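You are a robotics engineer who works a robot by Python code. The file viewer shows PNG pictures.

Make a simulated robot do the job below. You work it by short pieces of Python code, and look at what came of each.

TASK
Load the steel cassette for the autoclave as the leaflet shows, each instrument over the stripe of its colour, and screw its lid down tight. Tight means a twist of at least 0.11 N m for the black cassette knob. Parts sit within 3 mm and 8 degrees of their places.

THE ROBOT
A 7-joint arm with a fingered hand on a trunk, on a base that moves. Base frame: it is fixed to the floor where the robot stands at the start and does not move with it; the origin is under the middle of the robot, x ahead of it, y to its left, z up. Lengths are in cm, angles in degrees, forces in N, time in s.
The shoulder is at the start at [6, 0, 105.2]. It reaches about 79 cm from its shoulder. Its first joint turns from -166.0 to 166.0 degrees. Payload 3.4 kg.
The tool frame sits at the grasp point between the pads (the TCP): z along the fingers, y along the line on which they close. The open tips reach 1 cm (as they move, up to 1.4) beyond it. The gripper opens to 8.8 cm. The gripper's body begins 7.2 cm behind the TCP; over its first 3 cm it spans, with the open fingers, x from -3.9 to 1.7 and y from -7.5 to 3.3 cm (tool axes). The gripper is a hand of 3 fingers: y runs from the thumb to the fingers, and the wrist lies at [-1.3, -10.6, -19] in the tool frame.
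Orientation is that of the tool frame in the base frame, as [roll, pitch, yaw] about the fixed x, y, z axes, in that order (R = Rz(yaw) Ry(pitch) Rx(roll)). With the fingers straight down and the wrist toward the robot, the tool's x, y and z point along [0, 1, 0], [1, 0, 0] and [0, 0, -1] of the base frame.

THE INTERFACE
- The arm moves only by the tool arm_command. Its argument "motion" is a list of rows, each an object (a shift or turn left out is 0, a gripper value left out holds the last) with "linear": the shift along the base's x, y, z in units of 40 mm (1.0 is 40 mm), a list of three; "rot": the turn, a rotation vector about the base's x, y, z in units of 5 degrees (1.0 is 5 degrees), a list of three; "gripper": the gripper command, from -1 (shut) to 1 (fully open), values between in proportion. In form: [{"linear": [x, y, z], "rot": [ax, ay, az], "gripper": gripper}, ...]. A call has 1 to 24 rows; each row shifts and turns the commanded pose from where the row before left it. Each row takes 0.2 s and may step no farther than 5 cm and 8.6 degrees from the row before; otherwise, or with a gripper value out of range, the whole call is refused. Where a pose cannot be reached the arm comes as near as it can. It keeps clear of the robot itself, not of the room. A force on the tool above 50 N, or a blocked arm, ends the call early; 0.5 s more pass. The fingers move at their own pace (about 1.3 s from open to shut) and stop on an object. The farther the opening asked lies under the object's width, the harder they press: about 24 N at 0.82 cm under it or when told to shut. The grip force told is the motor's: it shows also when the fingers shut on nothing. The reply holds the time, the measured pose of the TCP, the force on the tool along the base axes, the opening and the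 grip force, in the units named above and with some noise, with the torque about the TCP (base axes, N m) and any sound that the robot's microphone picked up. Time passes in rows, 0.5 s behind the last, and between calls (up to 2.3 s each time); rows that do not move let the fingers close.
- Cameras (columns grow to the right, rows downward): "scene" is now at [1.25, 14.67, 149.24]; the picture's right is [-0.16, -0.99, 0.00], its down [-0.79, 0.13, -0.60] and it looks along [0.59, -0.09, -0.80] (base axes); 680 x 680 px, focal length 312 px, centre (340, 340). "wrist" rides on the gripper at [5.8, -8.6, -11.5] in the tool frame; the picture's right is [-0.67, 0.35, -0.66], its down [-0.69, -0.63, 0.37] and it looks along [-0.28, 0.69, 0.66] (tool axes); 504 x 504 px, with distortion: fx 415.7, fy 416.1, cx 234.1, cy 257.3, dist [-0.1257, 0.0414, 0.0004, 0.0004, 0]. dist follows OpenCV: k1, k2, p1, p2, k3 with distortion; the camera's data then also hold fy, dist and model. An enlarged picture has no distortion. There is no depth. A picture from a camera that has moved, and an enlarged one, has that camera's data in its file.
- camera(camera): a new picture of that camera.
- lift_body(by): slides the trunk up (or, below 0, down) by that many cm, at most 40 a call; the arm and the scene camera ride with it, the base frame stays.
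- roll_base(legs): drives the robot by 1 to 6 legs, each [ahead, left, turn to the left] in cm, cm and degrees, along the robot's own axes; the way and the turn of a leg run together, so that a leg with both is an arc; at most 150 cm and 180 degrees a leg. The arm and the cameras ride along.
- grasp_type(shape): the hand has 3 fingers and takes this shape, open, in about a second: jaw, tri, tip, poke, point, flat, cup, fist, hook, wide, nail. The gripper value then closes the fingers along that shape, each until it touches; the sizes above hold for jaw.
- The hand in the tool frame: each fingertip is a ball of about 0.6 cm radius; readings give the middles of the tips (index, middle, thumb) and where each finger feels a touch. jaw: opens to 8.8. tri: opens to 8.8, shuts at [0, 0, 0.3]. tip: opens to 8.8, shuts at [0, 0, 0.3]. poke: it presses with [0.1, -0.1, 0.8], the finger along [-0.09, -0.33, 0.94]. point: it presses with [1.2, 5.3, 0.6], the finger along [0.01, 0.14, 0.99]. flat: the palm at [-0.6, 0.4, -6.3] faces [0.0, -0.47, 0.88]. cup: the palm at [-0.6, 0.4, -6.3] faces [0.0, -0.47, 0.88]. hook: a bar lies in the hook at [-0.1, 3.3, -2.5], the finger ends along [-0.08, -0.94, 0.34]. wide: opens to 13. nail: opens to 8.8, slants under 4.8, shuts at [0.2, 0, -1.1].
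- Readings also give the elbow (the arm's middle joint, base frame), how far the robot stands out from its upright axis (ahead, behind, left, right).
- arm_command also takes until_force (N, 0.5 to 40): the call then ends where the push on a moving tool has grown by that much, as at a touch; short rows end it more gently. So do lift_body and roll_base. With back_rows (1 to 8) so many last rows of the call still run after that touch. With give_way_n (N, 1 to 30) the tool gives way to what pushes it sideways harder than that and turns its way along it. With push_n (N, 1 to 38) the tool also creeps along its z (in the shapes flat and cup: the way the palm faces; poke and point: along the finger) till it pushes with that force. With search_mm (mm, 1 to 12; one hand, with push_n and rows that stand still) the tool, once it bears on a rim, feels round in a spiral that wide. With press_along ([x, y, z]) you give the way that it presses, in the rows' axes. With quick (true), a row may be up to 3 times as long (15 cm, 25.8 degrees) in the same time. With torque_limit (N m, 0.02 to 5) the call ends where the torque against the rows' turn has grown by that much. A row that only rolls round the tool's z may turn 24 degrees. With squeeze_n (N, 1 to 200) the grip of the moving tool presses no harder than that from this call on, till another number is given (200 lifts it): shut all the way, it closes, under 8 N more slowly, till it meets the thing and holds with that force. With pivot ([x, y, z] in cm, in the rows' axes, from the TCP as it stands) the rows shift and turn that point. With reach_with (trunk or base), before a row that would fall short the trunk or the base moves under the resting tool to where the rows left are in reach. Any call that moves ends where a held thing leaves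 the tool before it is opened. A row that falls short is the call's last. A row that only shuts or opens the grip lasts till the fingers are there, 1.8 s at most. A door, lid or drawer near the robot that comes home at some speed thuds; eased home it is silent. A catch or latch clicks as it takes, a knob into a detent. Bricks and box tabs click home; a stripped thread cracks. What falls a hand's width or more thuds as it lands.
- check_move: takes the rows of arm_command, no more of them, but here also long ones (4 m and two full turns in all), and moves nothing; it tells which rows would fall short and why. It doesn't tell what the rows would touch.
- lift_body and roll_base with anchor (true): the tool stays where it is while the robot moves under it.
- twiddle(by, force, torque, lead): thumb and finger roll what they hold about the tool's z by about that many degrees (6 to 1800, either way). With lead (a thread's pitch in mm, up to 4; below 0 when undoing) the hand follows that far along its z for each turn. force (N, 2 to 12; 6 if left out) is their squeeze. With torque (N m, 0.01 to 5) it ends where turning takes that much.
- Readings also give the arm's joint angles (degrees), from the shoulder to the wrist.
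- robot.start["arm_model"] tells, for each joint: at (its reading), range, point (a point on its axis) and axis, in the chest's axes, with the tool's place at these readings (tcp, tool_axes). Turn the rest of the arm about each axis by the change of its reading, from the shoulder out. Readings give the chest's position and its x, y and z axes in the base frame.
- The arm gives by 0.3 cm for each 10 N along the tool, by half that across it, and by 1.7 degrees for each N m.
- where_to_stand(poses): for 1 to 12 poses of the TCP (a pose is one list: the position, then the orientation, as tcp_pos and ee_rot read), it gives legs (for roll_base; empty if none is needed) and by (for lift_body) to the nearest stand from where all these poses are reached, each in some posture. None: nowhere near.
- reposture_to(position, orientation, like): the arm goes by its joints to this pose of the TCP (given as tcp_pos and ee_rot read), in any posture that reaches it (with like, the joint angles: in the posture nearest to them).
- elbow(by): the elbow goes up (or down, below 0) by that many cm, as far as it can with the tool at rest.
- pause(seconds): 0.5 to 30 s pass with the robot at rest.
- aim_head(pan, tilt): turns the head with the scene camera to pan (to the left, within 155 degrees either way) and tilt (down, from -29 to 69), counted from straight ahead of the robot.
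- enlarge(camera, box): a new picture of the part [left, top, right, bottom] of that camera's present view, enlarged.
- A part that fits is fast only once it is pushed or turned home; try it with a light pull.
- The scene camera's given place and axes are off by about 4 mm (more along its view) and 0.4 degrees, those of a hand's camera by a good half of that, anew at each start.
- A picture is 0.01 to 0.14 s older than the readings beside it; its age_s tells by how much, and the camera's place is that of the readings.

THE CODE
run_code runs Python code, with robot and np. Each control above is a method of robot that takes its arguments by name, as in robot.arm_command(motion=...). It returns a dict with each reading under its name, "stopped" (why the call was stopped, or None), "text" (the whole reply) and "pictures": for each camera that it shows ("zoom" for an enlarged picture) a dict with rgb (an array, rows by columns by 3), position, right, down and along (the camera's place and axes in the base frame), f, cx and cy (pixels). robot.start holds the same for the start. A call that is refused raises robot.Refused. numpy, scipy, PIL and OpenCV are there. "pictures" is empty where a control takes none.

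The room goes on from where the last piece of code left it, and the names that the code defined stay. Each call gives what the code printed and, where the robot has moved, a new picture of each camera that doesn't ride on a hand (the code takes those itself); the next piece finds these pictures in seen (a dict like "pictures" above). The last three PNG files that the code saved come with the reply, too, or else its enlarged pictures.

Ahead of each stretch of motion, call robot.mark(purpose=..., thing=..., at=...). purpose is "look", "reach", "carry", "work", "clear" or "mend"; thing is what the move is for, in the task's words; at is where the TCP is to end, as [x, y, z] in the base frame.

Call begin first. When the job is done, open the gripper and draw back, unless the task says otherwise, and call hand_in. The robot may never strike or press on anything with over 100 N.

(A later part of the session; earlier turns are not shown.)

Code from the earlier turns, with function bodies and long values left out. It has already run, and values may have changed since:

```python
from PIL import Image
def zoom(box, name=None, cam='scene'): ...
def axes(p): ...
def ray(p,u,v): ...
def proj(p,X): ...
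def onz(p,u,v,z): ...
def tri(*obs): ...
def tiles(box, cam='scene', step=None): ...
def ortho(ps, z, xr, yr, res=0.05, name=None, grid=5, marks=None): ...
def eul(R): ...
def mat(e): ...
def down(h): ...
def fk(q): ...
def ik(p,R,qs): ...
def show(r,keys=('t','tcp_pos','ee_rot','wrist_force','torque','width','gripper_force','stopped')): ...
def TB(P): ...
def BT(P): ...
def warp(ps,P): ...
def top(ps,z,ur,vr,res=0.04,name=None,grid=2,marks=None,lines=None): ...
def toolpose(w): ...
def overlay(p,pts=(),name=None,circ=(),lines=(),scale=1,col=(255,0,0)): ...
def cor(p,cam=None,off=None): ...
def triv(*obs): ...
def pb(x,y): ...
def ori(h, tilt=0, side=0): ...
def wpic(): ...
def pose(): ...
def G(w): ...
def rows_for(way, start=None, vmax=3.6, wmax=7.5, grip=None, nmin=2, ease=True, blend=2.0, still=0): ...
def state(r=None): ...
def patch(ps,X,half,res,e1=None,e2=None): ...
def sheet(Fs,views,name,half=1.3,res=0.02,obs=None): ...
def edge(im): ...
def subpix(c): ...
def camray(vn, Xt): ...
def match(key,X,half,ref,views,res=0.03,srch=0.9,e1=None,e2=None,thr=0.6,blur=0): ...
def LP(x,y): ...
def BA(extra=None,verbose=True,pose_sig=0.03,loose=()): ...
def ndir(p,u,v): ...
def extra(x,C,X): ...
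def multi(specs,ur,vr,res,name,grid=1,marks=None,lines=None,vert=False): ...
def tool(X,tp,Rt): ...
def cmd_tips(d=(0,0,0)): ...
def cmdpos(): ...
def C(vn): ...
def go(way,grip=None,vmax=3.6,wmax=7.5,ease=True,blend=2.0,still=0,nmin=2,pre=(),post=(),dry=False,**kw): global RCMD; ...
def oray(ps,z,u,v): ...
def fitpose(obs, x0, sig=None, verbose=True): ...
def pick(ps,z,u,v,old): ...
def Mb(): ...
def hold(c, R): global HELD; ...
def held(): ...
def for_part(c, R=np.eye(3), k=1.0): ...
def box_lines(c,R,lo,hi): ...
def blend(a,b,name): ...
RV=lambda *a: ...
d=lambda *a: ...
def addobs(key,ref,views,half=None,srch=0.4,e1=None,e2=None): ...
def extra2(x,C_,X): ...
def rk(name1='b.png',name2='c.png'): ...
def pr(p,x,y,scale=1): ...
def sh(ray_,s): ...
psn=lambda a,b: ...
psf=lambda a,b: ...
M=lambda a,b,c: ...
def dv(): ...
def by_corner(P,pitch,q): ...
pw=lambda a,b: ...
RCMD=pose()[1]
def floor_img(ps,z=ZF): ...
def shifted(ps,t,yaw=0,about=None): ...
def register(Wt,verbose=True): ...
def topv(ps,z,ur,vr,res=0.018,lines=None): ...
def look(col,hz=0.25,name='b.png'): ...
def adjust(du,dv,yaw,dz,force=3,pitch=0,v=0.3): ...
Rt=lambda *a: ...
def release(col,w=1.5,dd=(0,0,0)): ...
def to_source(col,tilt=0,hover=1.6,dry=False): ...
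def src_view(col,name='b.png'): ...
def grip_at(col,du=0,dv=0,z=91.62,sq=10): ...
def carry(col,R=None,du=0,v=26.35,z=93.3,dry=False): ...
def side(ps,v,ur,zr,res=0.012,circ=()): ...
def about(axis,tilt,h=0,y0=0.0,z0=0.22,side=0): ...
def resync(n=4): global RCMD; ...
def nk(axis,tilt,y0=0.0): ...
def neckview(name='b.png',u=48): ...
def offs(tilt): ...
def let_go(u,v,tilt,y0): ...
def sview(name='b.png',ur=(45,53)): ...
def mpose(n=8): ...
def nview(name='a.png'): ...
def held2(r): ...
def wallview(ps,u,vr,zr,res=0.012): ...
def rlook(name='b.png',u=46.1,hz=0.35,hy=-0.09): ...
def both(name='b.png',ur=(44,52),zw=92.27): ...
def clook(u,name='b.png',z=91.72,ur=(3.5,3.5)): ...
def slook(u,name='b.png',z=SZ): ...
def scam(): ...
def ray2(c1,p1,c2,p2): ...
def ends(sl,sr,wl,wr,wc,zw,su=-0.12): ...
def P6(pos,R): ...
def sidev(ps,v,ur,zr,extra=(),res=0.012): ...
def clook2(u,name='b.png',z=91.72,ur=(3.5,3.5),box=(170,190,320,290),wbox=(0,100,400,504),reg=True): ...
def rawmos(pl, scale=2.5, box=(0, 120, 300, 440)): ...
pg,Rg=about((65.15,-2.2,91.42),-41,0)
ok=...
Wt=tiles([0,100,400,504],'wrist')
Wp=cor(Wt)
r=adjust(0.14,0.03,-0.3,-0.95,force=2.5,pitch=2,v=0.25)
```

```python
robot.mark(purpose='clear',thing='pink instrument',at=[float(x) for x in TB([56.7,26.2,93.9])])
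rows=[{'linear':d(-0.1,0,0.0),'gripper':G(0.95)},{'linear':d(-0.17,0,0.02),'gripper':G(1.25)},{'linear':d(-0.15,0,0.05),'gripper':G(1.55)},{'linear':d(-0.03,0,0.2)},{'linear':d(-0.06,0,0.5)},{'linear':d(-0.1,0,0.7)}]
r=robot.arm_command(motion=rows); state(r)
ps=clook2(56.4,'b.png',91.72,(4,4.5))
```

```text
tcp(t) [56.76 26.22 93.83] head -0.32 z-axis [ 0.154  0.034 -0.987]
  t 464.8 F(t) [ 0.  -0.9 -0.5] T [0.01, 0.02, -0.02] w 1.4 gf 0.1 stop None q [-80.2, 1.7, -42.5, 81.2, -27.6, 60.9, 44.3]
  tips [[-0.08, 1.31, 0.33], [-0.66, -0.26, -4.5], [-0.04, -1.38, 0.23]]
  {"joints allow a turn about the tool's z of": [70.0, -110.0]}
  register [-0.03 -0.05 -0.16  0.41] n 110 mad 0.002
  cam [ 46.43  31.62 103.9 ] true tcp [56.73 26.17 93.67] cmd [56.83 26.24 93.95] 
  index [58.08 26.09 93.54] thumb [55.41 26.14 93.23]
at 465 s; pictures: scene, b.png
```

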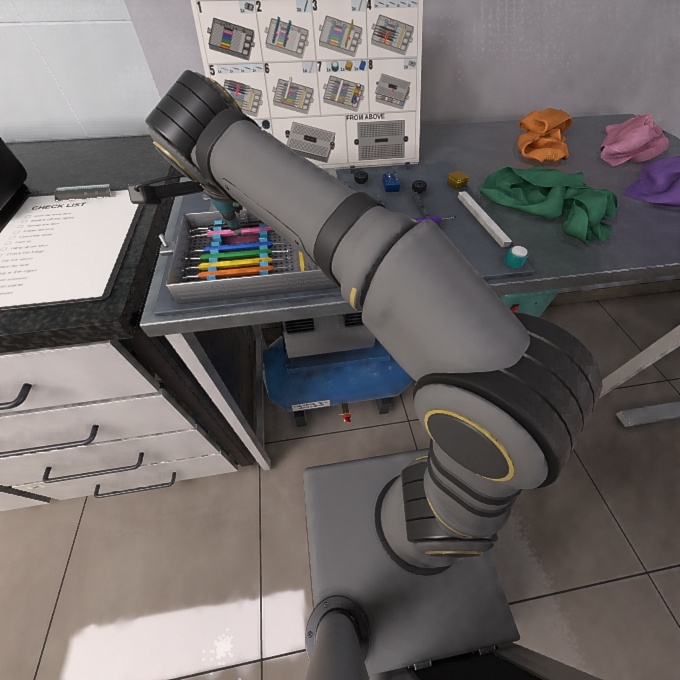

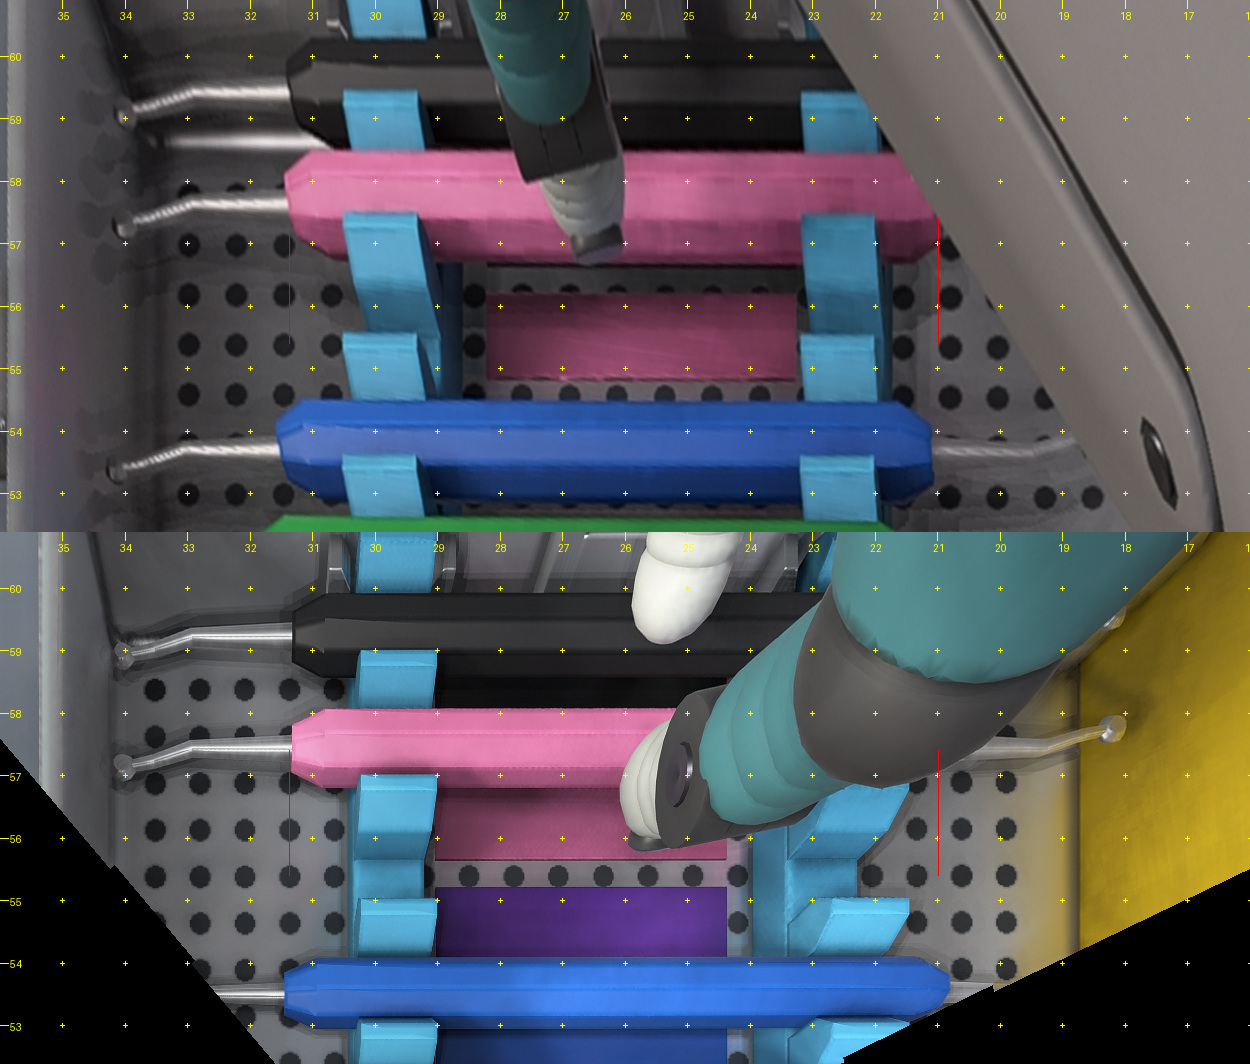

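```python
pg,Rg=about((56.87,0.03,91.42),-3,0); print(pg)
robot.mark(purpose='reach',thing='purple instrument',at=[float(x) for x in TB(pg)])
resync(); p=BT(cmdpos())
way=[(p+[0,-0.3,1.5],None),((56.8,22,97.8),Rg),((56.87,3.0,97.6),None),((pg[0],pg[1],95.6),None),(pg+[0,0,1.6],None)]
r=go(way,still=2,grip=1.5)
Wp=slook(56.87)
```

```text
[56.858  0.03  91.64 ]
tcp(t) [56.6   0.13 93.27] head -0.08 z-axis [ 0.062  0.003 -0.998]
  t 467.7 F(t) [-0.2 -0.7 -0.6] T [0.0, 0.01, 0.01] w 1.45 gf 0.0 stop None q [-70.2, -25.8, -54.3, 92.6, -31.2, 63.0, 15.3]
  tips [[-0.08, 1.31, 0.33], [-0.67, -0.28, -4.0], [0.05, -1.41, 0.38]]
  {'mean force': [0.16, -0.18, -0.07], "joints allow a turn about the tool's z of": [110.0, -90.0]}
  cmd [56.84 -0.   93.26]
  cam [ 47.31   5.96 104.23]
at 468 s; pictures: scene, b.png
```

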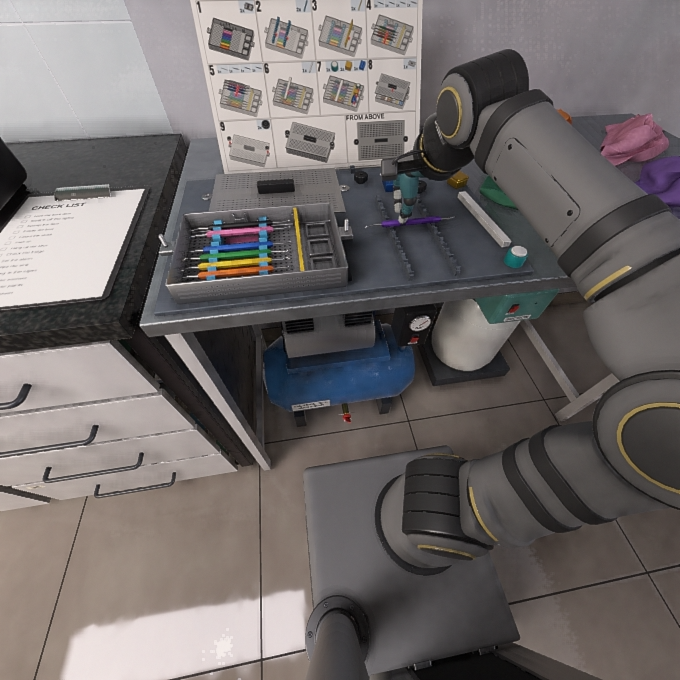

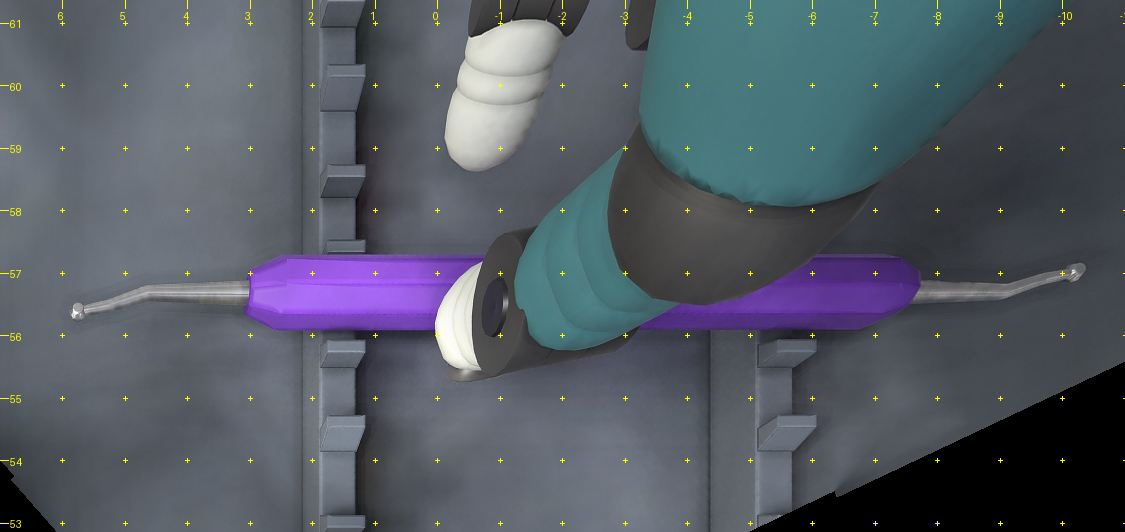

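```python
r=go([((56.9,-0.15,92.7),None),((56.9,-0.15,91.69),None)],vmax=0.6,blend=0.1,still=2,until_force=4)
ok=False
if not r['stopped']:
    r=robot.arm_command(motion=[{'gripper':-1},{},{}],squeeze_n=14); state(r)
    ok=held2(r) and abs((r['touch'][0][2]+r['touch'][2][2])/2-(r['fingertips'][0][2]+r['fingertips'][2][2])/2)<0.12 and r['gripper_force']>8
Wp=slook(56.87,'a.png'); print(ok)
if ok:
    y0=(r['touch'][0][1]+r['touch'][2][1])/2
    Rh=Rt(6,0,0)@ori(0,-3); ph=np.array([55.62,28.33,93.75])-BT(Rh@[0,y0,0.27]); print(ph)
    robot.mark(purpose='carry',thing='purple instrument',at=[float(x) for x in TB(ph+[0,0,-1.3])])
    p=BT(cmdpos())
    way=[(p+[0,0,2.3],None),((56.7,p[1]+3,98.2),None),((55.7,25.5,98.4),Rh),((ph[0],ph[1],96.6),None),(ph,None)]
    r=go(way,still=2)
    ps=clook2(55.5,'b.png',93.4,(4,4.5))
```

```text
tcp(t) [56.8   0.01 91.56] head -0.11 z-axis [ 0.059  0.002 -0.998]
  t 469.6 F(t) [-1.2  1.2  0.3] T [-0.01, -0.02, -0.01] w 1.45 gf 0.0 stop None q [-68.9, -26.6, -54.2, 95.9, -31.8, 60.4, 15.8]
  tips [[-0.08, 1.31, 0.33], [-0.67, -0.28, -4.0], [0.05, -1.41, 0.38]]
  {'mean force': [-0.27, 0.17, -0.07], "joints allow a turn about the tool's z of": [110.0, -100.0]}
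  cmd [56.89 -0.14 91.7 ]
tcp(t) [56.84  0.04 91.61] head -0.12 z-axis [ 0.059  0.003 -0.998]
  t 471.4 F(t) [2.2 0.2 1.5] T [0.0, -0.02, 0.0] w 0.47 gf 14.3 stop None q [-69.0, -26.5, -54.2, 95.8, -31.7, 60.4, 15.8]
  tips [[0.32, 0.94, 0.37], [-0.77, -0.19, -4.79], [0.0, -0.72, 0.16]]
  {'mean force': [0.78, 0.32, 0.69], 'touch': [[0.11, 0.54, 0.29], None, [-0.07, -0.27, 0.14]], "joints allow a turn about the tool's z of": [110.0, -100.0]}
  cam [ 47.59   5.87 102.6 ]
True
[55.471 28.303 94.011]
tcp(t) [55.41 28.26 94.03] head -0.69 z-axis [ 0.06   0.103 -0.993]
  t 475.4 F(t) [-0.  -0.1 -0.7] T [0.01, 0.01, 0.0] w 0.52 gf 13.8 stop None q [-80.0, 4.9, -43.9, 76.3, -17.7, 65.0, 42.1]
  tips [[0.35, 0.78, 0.47], [-0.7, -0.19, -4.9], [0.22, -0.84, 0.23]]
  {'mean force': [0.05, 0.13, -0.31], 'touch': [[0.28, 0.49, 0.21], None, [0.25, -0.49, 0.25]], "joints allow a turn about the tool's z of": [60.0, -110.0]}
  cmd [55.51 28.27 94.07]
  register [-0.12 -0.04 -0.19  0.34] n 136 mad 0.006
  cam [ 46.01  32.92 105.35] true tcp [55.29 28.22 93.84] cmd [55.51 28.27 94.07] 
  index [56.09 28.61 93.46] thumb [54.46 28.47 93.59]
at 475 s; pictures: scene, a.png, b.png
```

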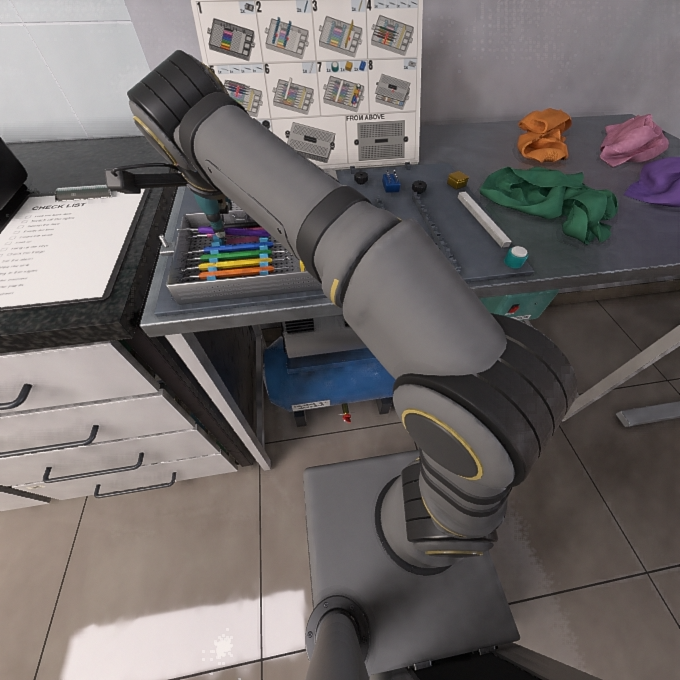

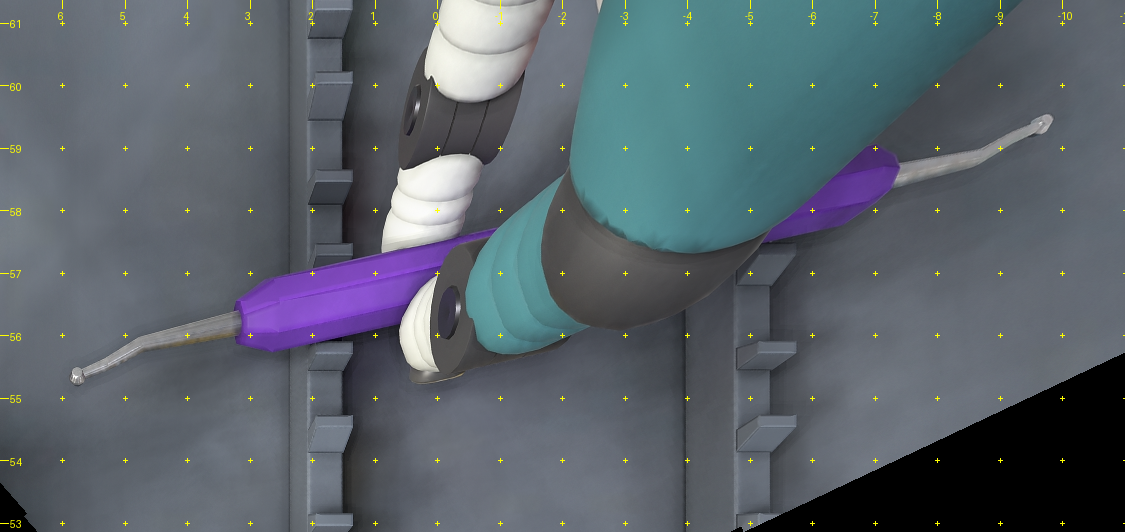

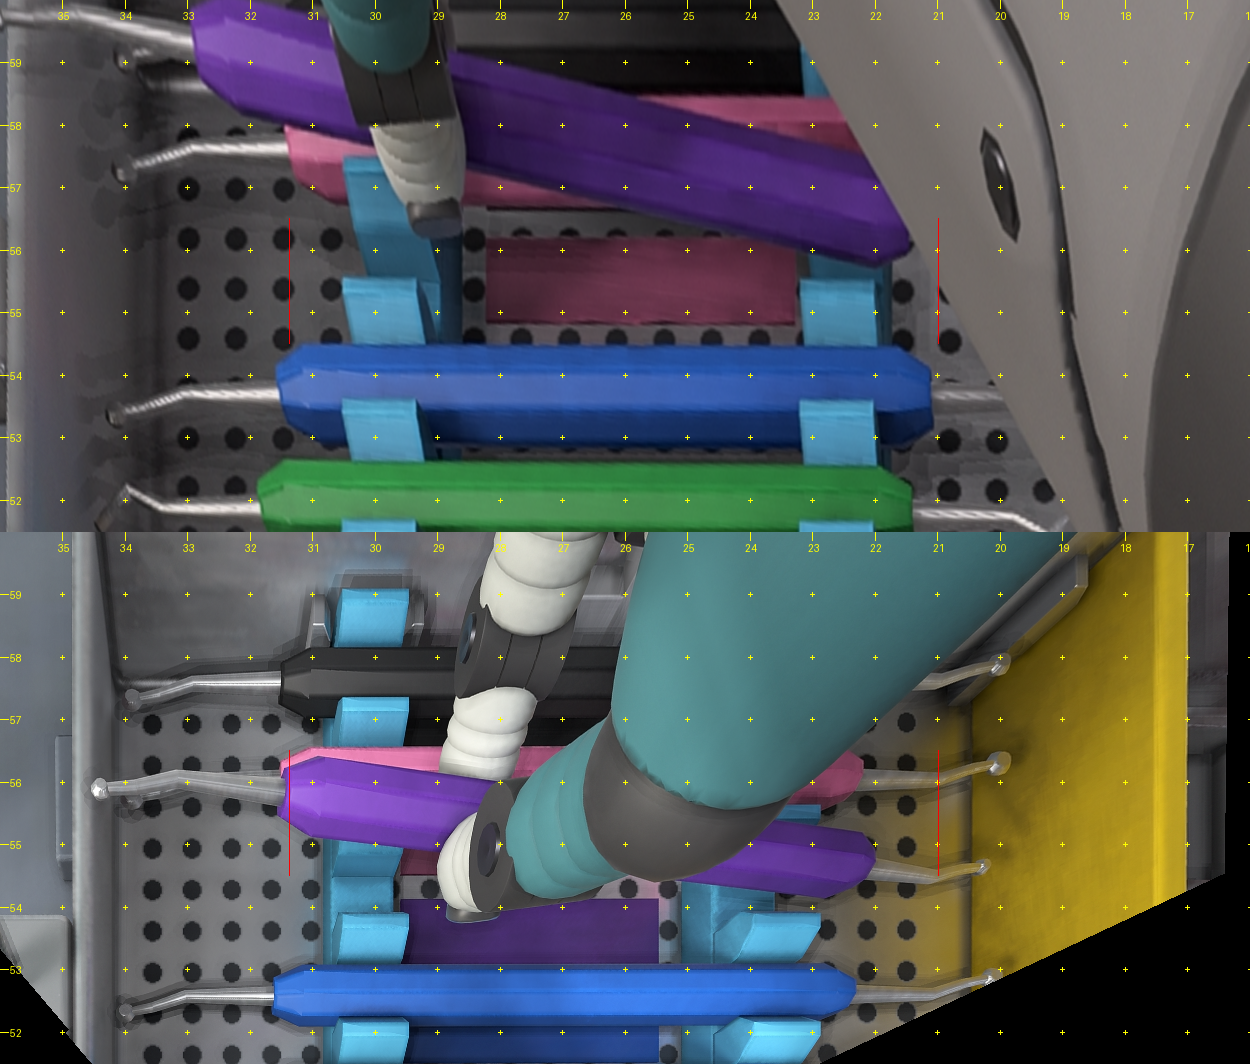

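```python
ends((59.25,32.9),(56.5,21.25),(55.85,31.5),(54.65,22.15),(46.01,32.92,105.35),93.4,-0.15)
ends((53.72,31.55),(53.68,21.12),(52.6,31.62),(52.62,22.45),(46.01,32.92,105.35),93.4,-0.15)
St=tiles([170,200,280,270]); Sp=cor(St)
Image.fromarray(np.vstack([topv(Sp,91.72,(53,62),(19,38),0.016)])).save('a.png')
```

```text
L [55.14 31.61 94.25] 0.02 R [55.43 21.18 92.33] 0.02 centre [55.29 26.39 93.29] len 10.61 needs yaw -1.6 pitch -10.4
L [53.44 31.48 91.84] 0.06 R [53.47 21.1  91.81] 0.08 centre [53.45 26.29 91.82] len 10.38 needs yaw -0.2 pitch -0.2
at 475 s; pictures: a.png
```

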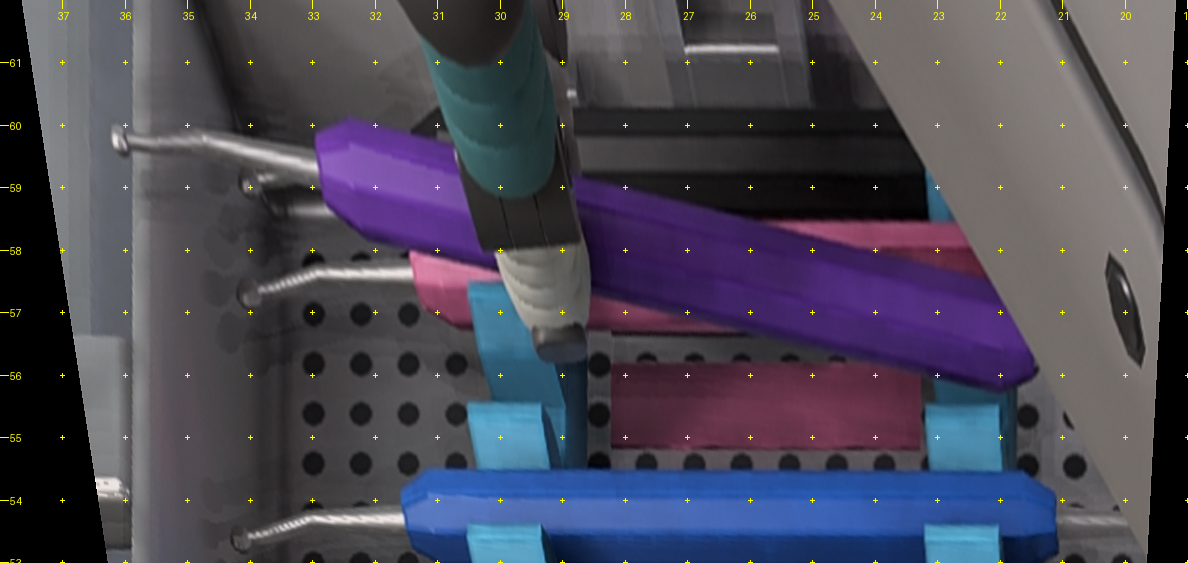

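```python
r=adjust(0.17,-0.33,-1.6,-0.85,force=2.5,pitch=0,v=0.25)
if r['stopped']: resync()
ps=clook2(55.5,'b.png',92.3,(4,4.5))
```

```text
tcp(t) [55.69 27.87 93.06] head -2.29 z-axis [ 0.064  0.099 -0.993]
  t 477.0 F(t) [-0.1  0.2 -0.9] T [-0.01, -0.01, 0.02] w 0.54 gf 13.4 stop None q [-80.1, 4.5, -43.9, 78.3, -19.3, 64.0, 44.2]
  tips [[0.23, 0.8, 0.32], [-0.7, -0.19, -4.9], [0.3, -0.83, 0.25]]
  {'touch': [[0.36, 0.49, 0.29], None, [0.37, -0.42, 0.25]], "joints allow a turn about the tool's z of": [60.0, -120.0]}
  cmd [55.67 27.99 93.2 ]
  register [-0.07 -0.1   0.01  0.41] n 107 mad 0.005
  cam [ 46.46  32.74 104.56] true tcp [55.61 27.77 93.06] cmd [55.67 27.99 93.2 ] 
  index [56.44 27.99 92.82] thumb [54.81 28.12 92.8 ]
at 477 s; pictures: scene, b.png
```

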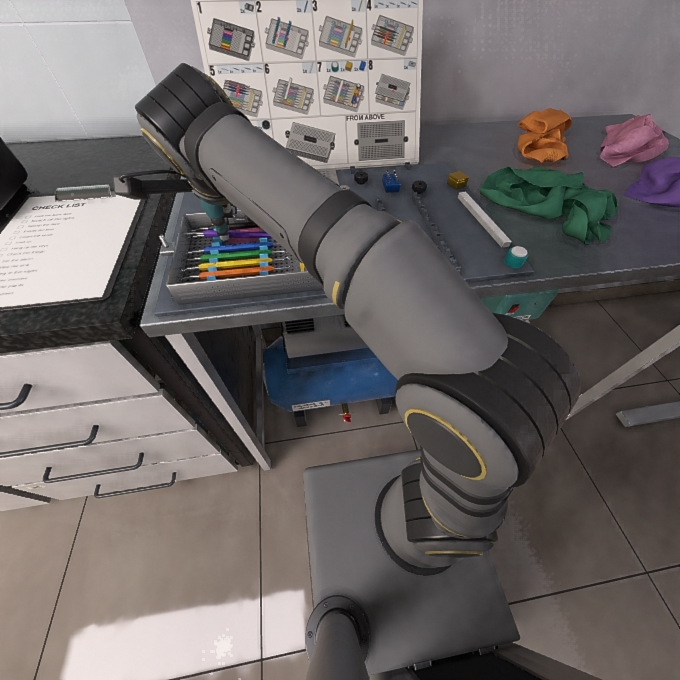

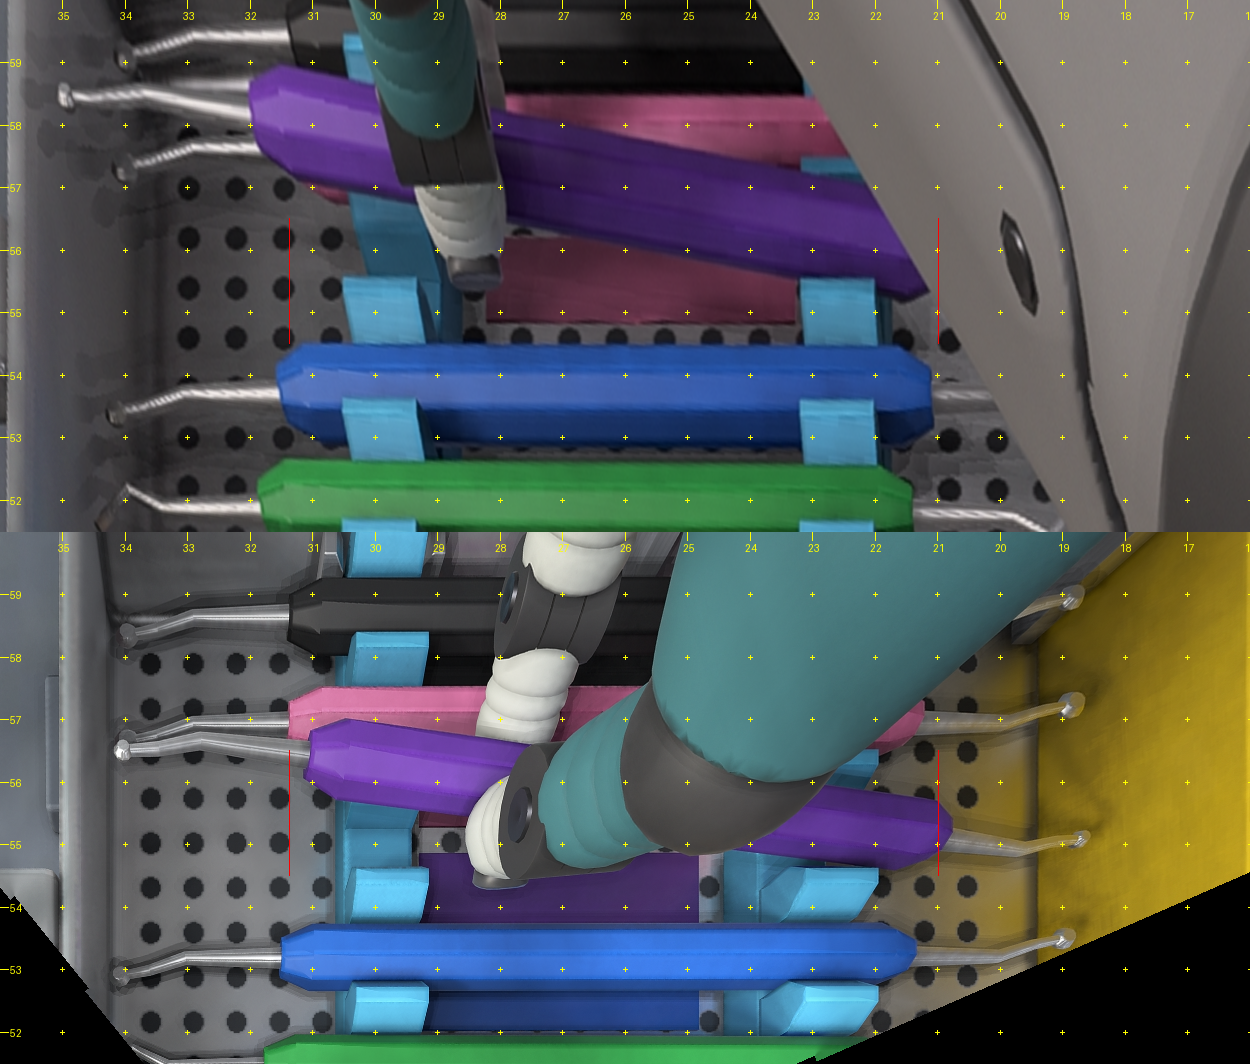

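```python
r=adjust(-0.06,0.02,1.0,-0.45,force=2.0,pitch=0,v=0.15)
if r['stopped']: resync()
ps=clook2(55.5,'b.png',91.72,(4,4.5))
```

```text
tcp(t) [55.68 27.98 92.68] head -1.24 z-axis [ 0.056  0.1   -0.993]
  t 478.2 F(t) [-0.4  0.2 -0.5] T [0.03, 0.0, 0.03] w 0.47 gf 14.5 stop None q [-80.0, 4.1, -43.7, 79.3, -18.9, 63.2, 43.5]
  tips [[0.23, 0.8, 0.32], [-0.7, -0.19, -4.9], [0.3, -0.83, 0.25]]
  {'touch': [[0.26, 0.49, 0.29], None, [0.31, -0.54, 0.31]], "joints allow a turn about the tool's z of": [60.0, -120.0]}
  cmd [55.6  28.01 92.74]
  register [-0.19 -0.11 -0.05  0.35] n 92 mad 0.005
  cam [ 46.32  32.68 104.17] true tcp [55.49 27.87 92.63] cmd [55.6  28.01 92.74] 
  index [56.31 28.11 92.38] thumb [54.68 28.21 92.37]
at 478 s; pictures: scene, b.png
```

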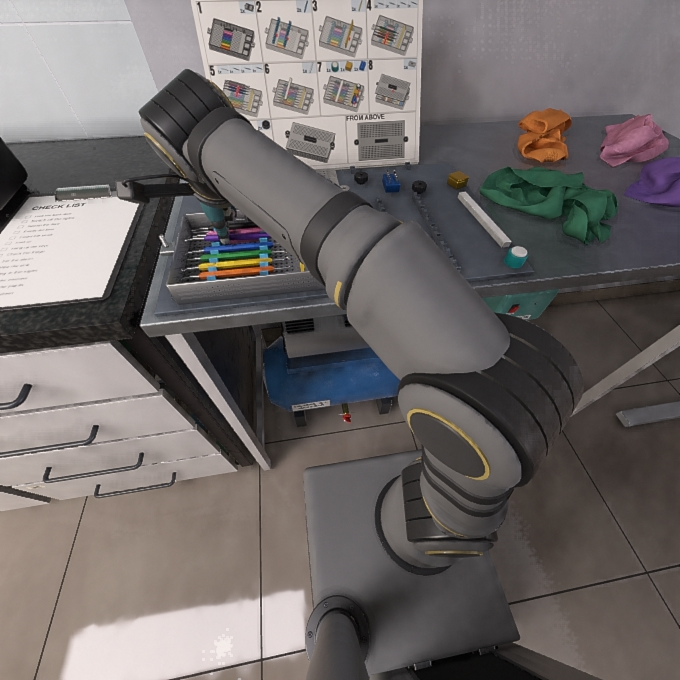

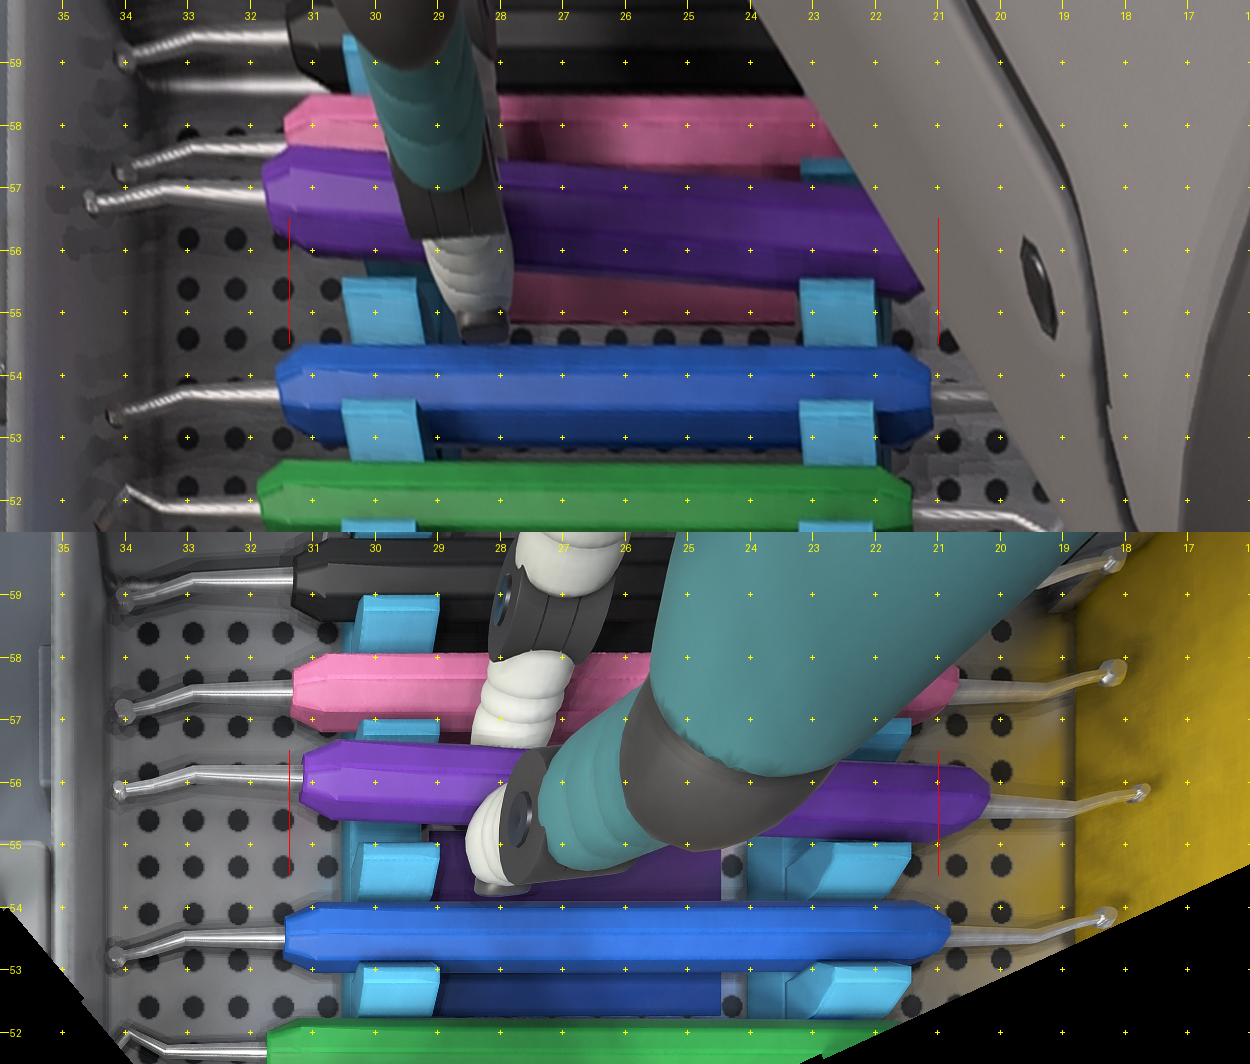

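```python
p=BT(cmdpos()); R1=Rt(0,0,1.6)@RCMD; R2=Rt(5,0,0)@R1
r=go([(p+[0.06,0.02,0.0],R1),(p+[0.06,0.0,-0.02],R2)],vmax=0.15,wmax=1.3,ease=False,blend=0.02,until_force=2.5)
if r['stopped']: resync()
ps=clook2(55.5,'b.png',91.72,(4,4.5))
```

```text
tcp(t) [55.64 27.98 92.78] head -0.09 z-axis [ 0.053  0.193 -0.98 ]
  t 479.8 F(t) [-0.3  0.4  1.1] T [0.0, 0.01, 0.0] w 0.47 gf 13.8 stop None q [-79.5, 0.5, -43.4, 83.0, -17.0, 58.6, 43.4]
  tips [[0.23, 0.8, 0.32], [-0.7, -0.19, -4.9], [0.3, -0.88, 0.18]]
  {'touch': [[0.26, 0.53, 0.26], None, [0.2, -0.53, 0.33]], "joints allow a turn about the tool's z of": [70.0, -120.0]}
  cmd [55.65 28.03 92.72]
  register [-0.15 -0.07 -0.13  0.61] n 102 mad 0.003
  cam [ 46.19  31.37 104.57] true tcp [55.5  27.9  92.65] cmd [55.65 28.03 92.72] 
  index [56.31 28.19 92.42] thumb [54.63 28.23 92.48]
at 480 s; pictures: scene, b.png
```

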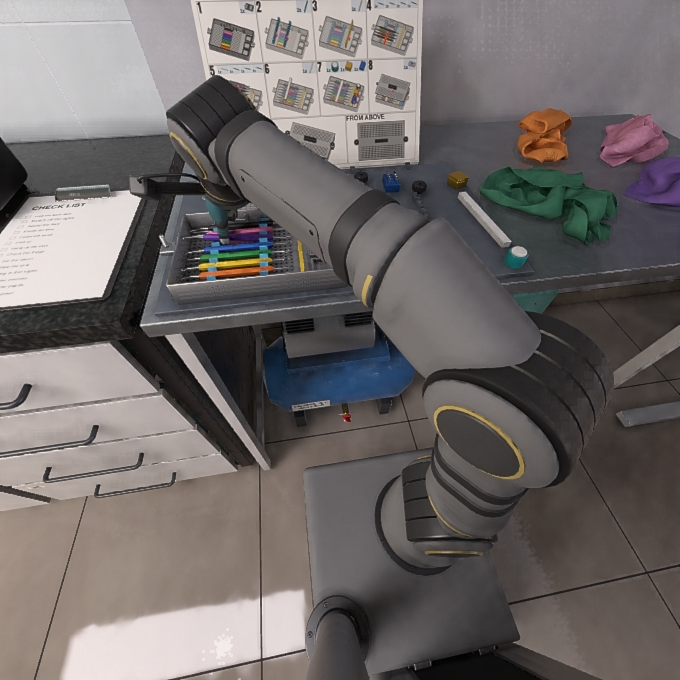

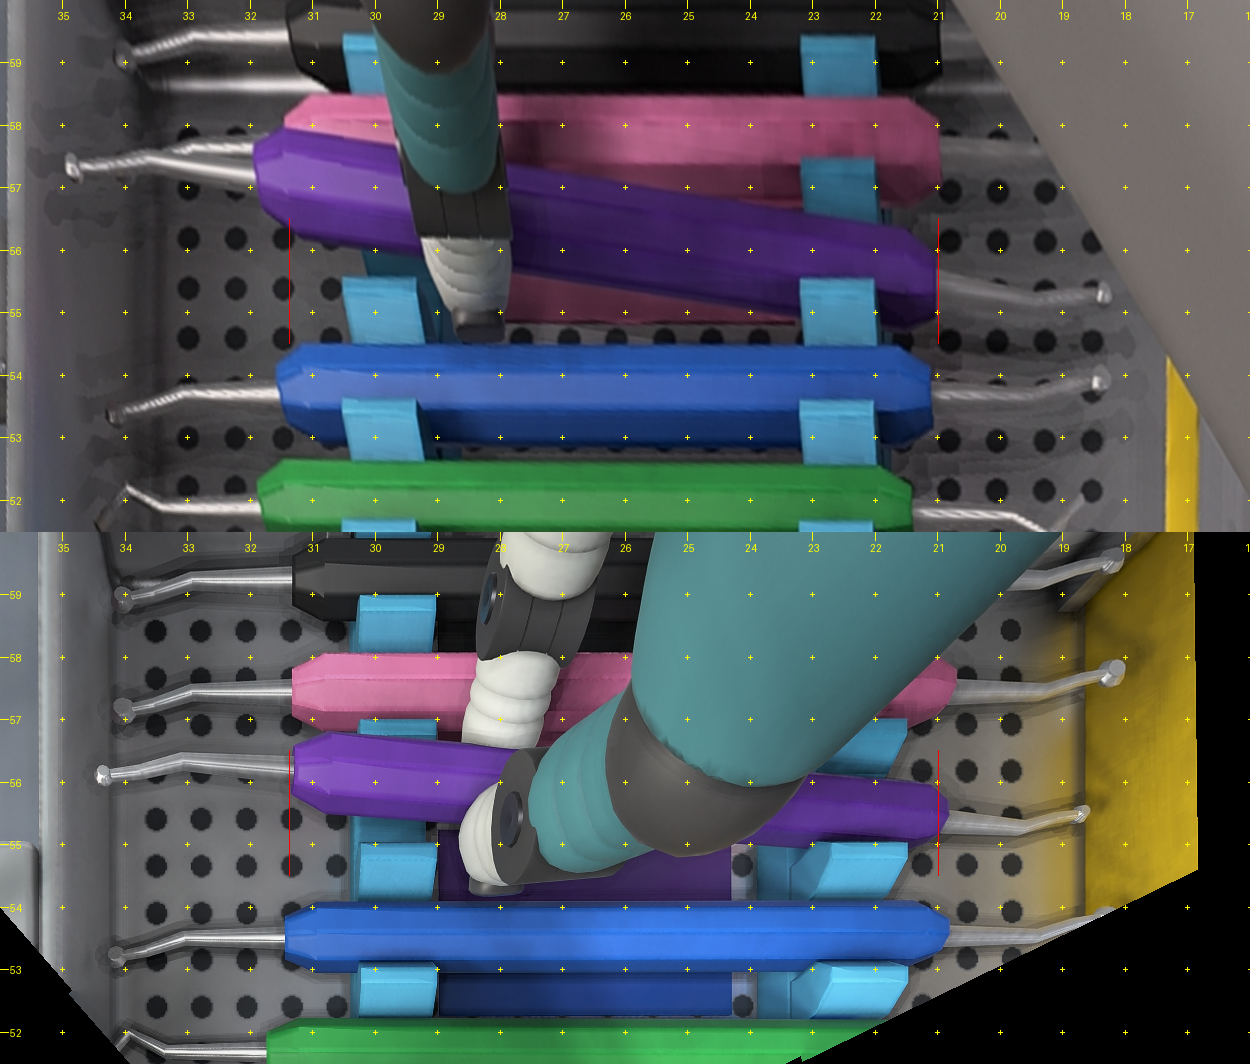

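```python
robot.mark(purpose='clear',thing='purple instrument',at=[float(x) for x in TB([55.7,27.8,94.2])])
rows=[{'linear':d(0.06,0,0.0)},{'gripper':G(1.1)},{'gripper':G(1.1)},{'linear':d(0,0,0.15)},{'linear':d(0,-0.08,0.5),'gripper':G(1.45)},{'linear':d(0,-0.12,0.8)}]
r=robot.arm_command(motion=rows); state(r)
ps=clook2(55.5,'b.png',91.72,(4.5,4.5))
```

```text
tcp(t) [55.85 27.69 94.06] head 0.05 z-axis [ 0.055  0.194 -0.979]
  t 481.9 F(t) [ 0.   0.  -0.1] T [0.0, 0.01, 0.02] w 1.35 gf 0.1 stop None q [-78.7, 1.1, -43.6, 80.0, -15.4, 60.7, 41.6]
  tips [[0.12, 1.3, 0.38], [-0.7, -0.33, -4.05], [0.06, -1.51, 0.2]]
  {"joints allow a turn about the tool's z of": [60.0, -110.0]}
  register [-0.25 -0.08 -0.14  0.32] n 96 mad 0.005
  cam [ 46.3   31.07 105.83] true tcp [55.6  27.61 93.92] cmd [55.78 27.79 94.15] 
  index [56.92 27.8  93.64] thumb [54.1  27.7  93.65]
at 482 s; pictures: scene, b.png
```

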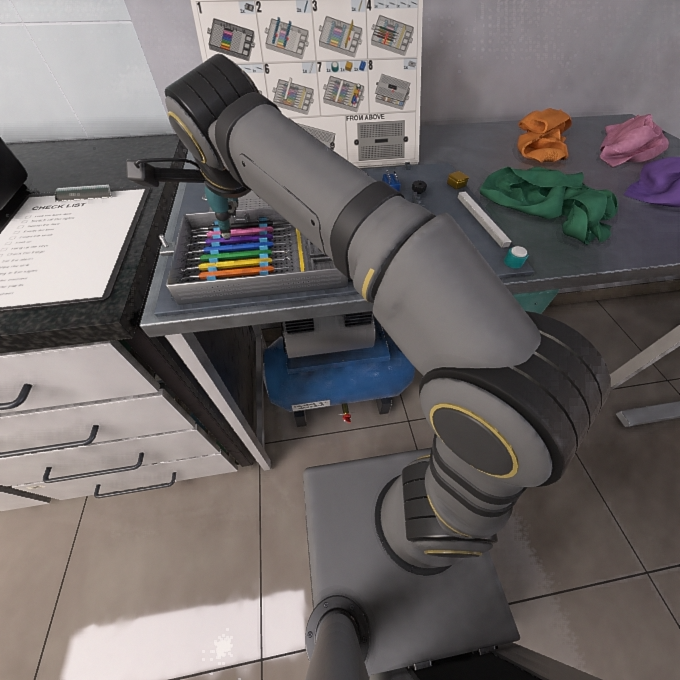

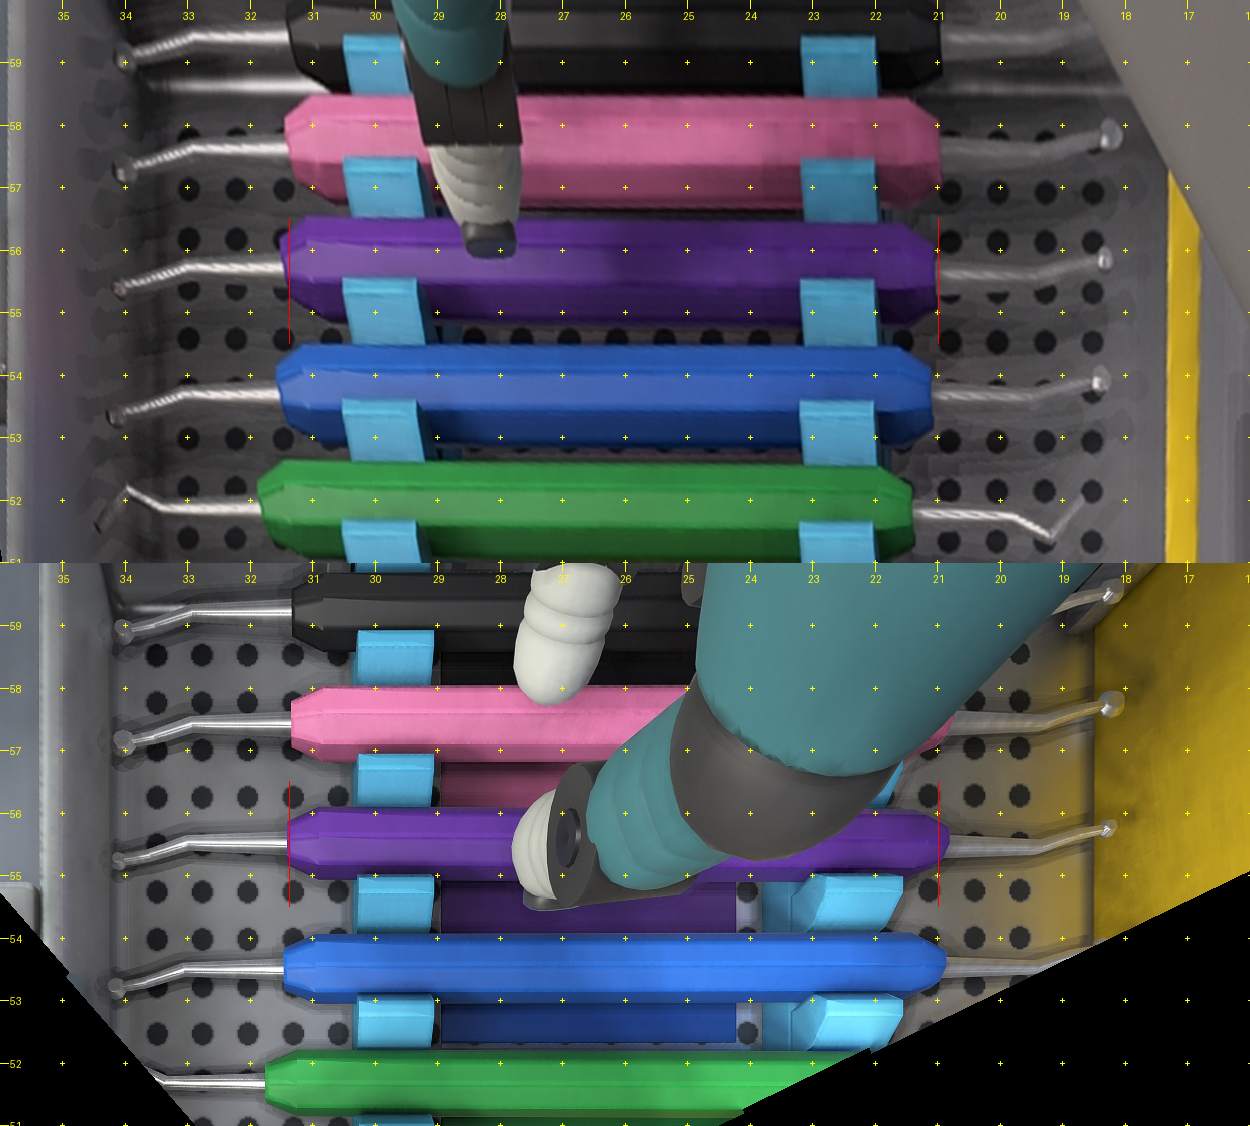

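```python
robot.mark(purpose='mend',thing='green instrument',at=[float(x) for x in TB([51.85,32.7,92.1])])
resync(); p=BT(cmdpos())
r=go([(p+[-0.5,0.5,0.9],None),((51.87,32.75,94.6),ori(0,-2))],vmax=1.6,wmax=4,blend=0.5,grip=lambda s:0.25 if s>0.3 else None)
r=robot.lift_body(by=16,anchor=True); state(r); resync()
St=tiles([195,270,315,370]); Sp=cor(St); Wt=tiles([0,100,400,504],'wrist'); ps,t=register(Wt)
L=[[(44,26.17+k),(61,26.17+k)] for k in (-5.19,5.19)]
Image.fromarray(topv(Sp,91.72,(44,61),(16,36),0.016,L)).save('a.png')
Image.fromarray(topv(ps,91.72,(44,61),(20,36),0.016,L)).save('b.png')
```

```text
tcp(t) [51.8  32.68 94.57] head 0.00 z-axis [ 0.037  0.    -0.999]
  t 483.7 F(t) [ 0.9  0.  -0.3] T [-0.01, -0.02, -0.01] w 0.18 gf 0.0 stop None q [-87.2, 12.8, -46.8, 66.9, -16.9, 75.1, 43.5]
  tips [[0.12, 0.78, 0.24], [-0.83, -0.28, -3.88], [0.0, -0.8, 0.21]]
  {"joints allow a turn about the tool's z of": [40.0, -110.0]}
  cmd [51.79 32.78 94.57]
tcp(t) [51.83 32.68 94.41] head 0.04 z-axis [ 0.035  0.    -0.999]
  t 486.6 F(t) [ 0.1 -0.1 -0.4] T [0.02, 0.0, 0.0] w 0.19 gf 0.1 stop None q [-94.4, 9.7, -48.5, 100.5, -27.9, 48.7, 61.9]
  tips [[0.12, 0.78, 0.24], [-0.83, -0.28, -3.88], [0.0, -0.8, 0.21]]
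  register [-0.18 -0.15 -0.1   0.42] n 112 mad 0.007
at 487 s; pictures: scene, a.png, b.png
```

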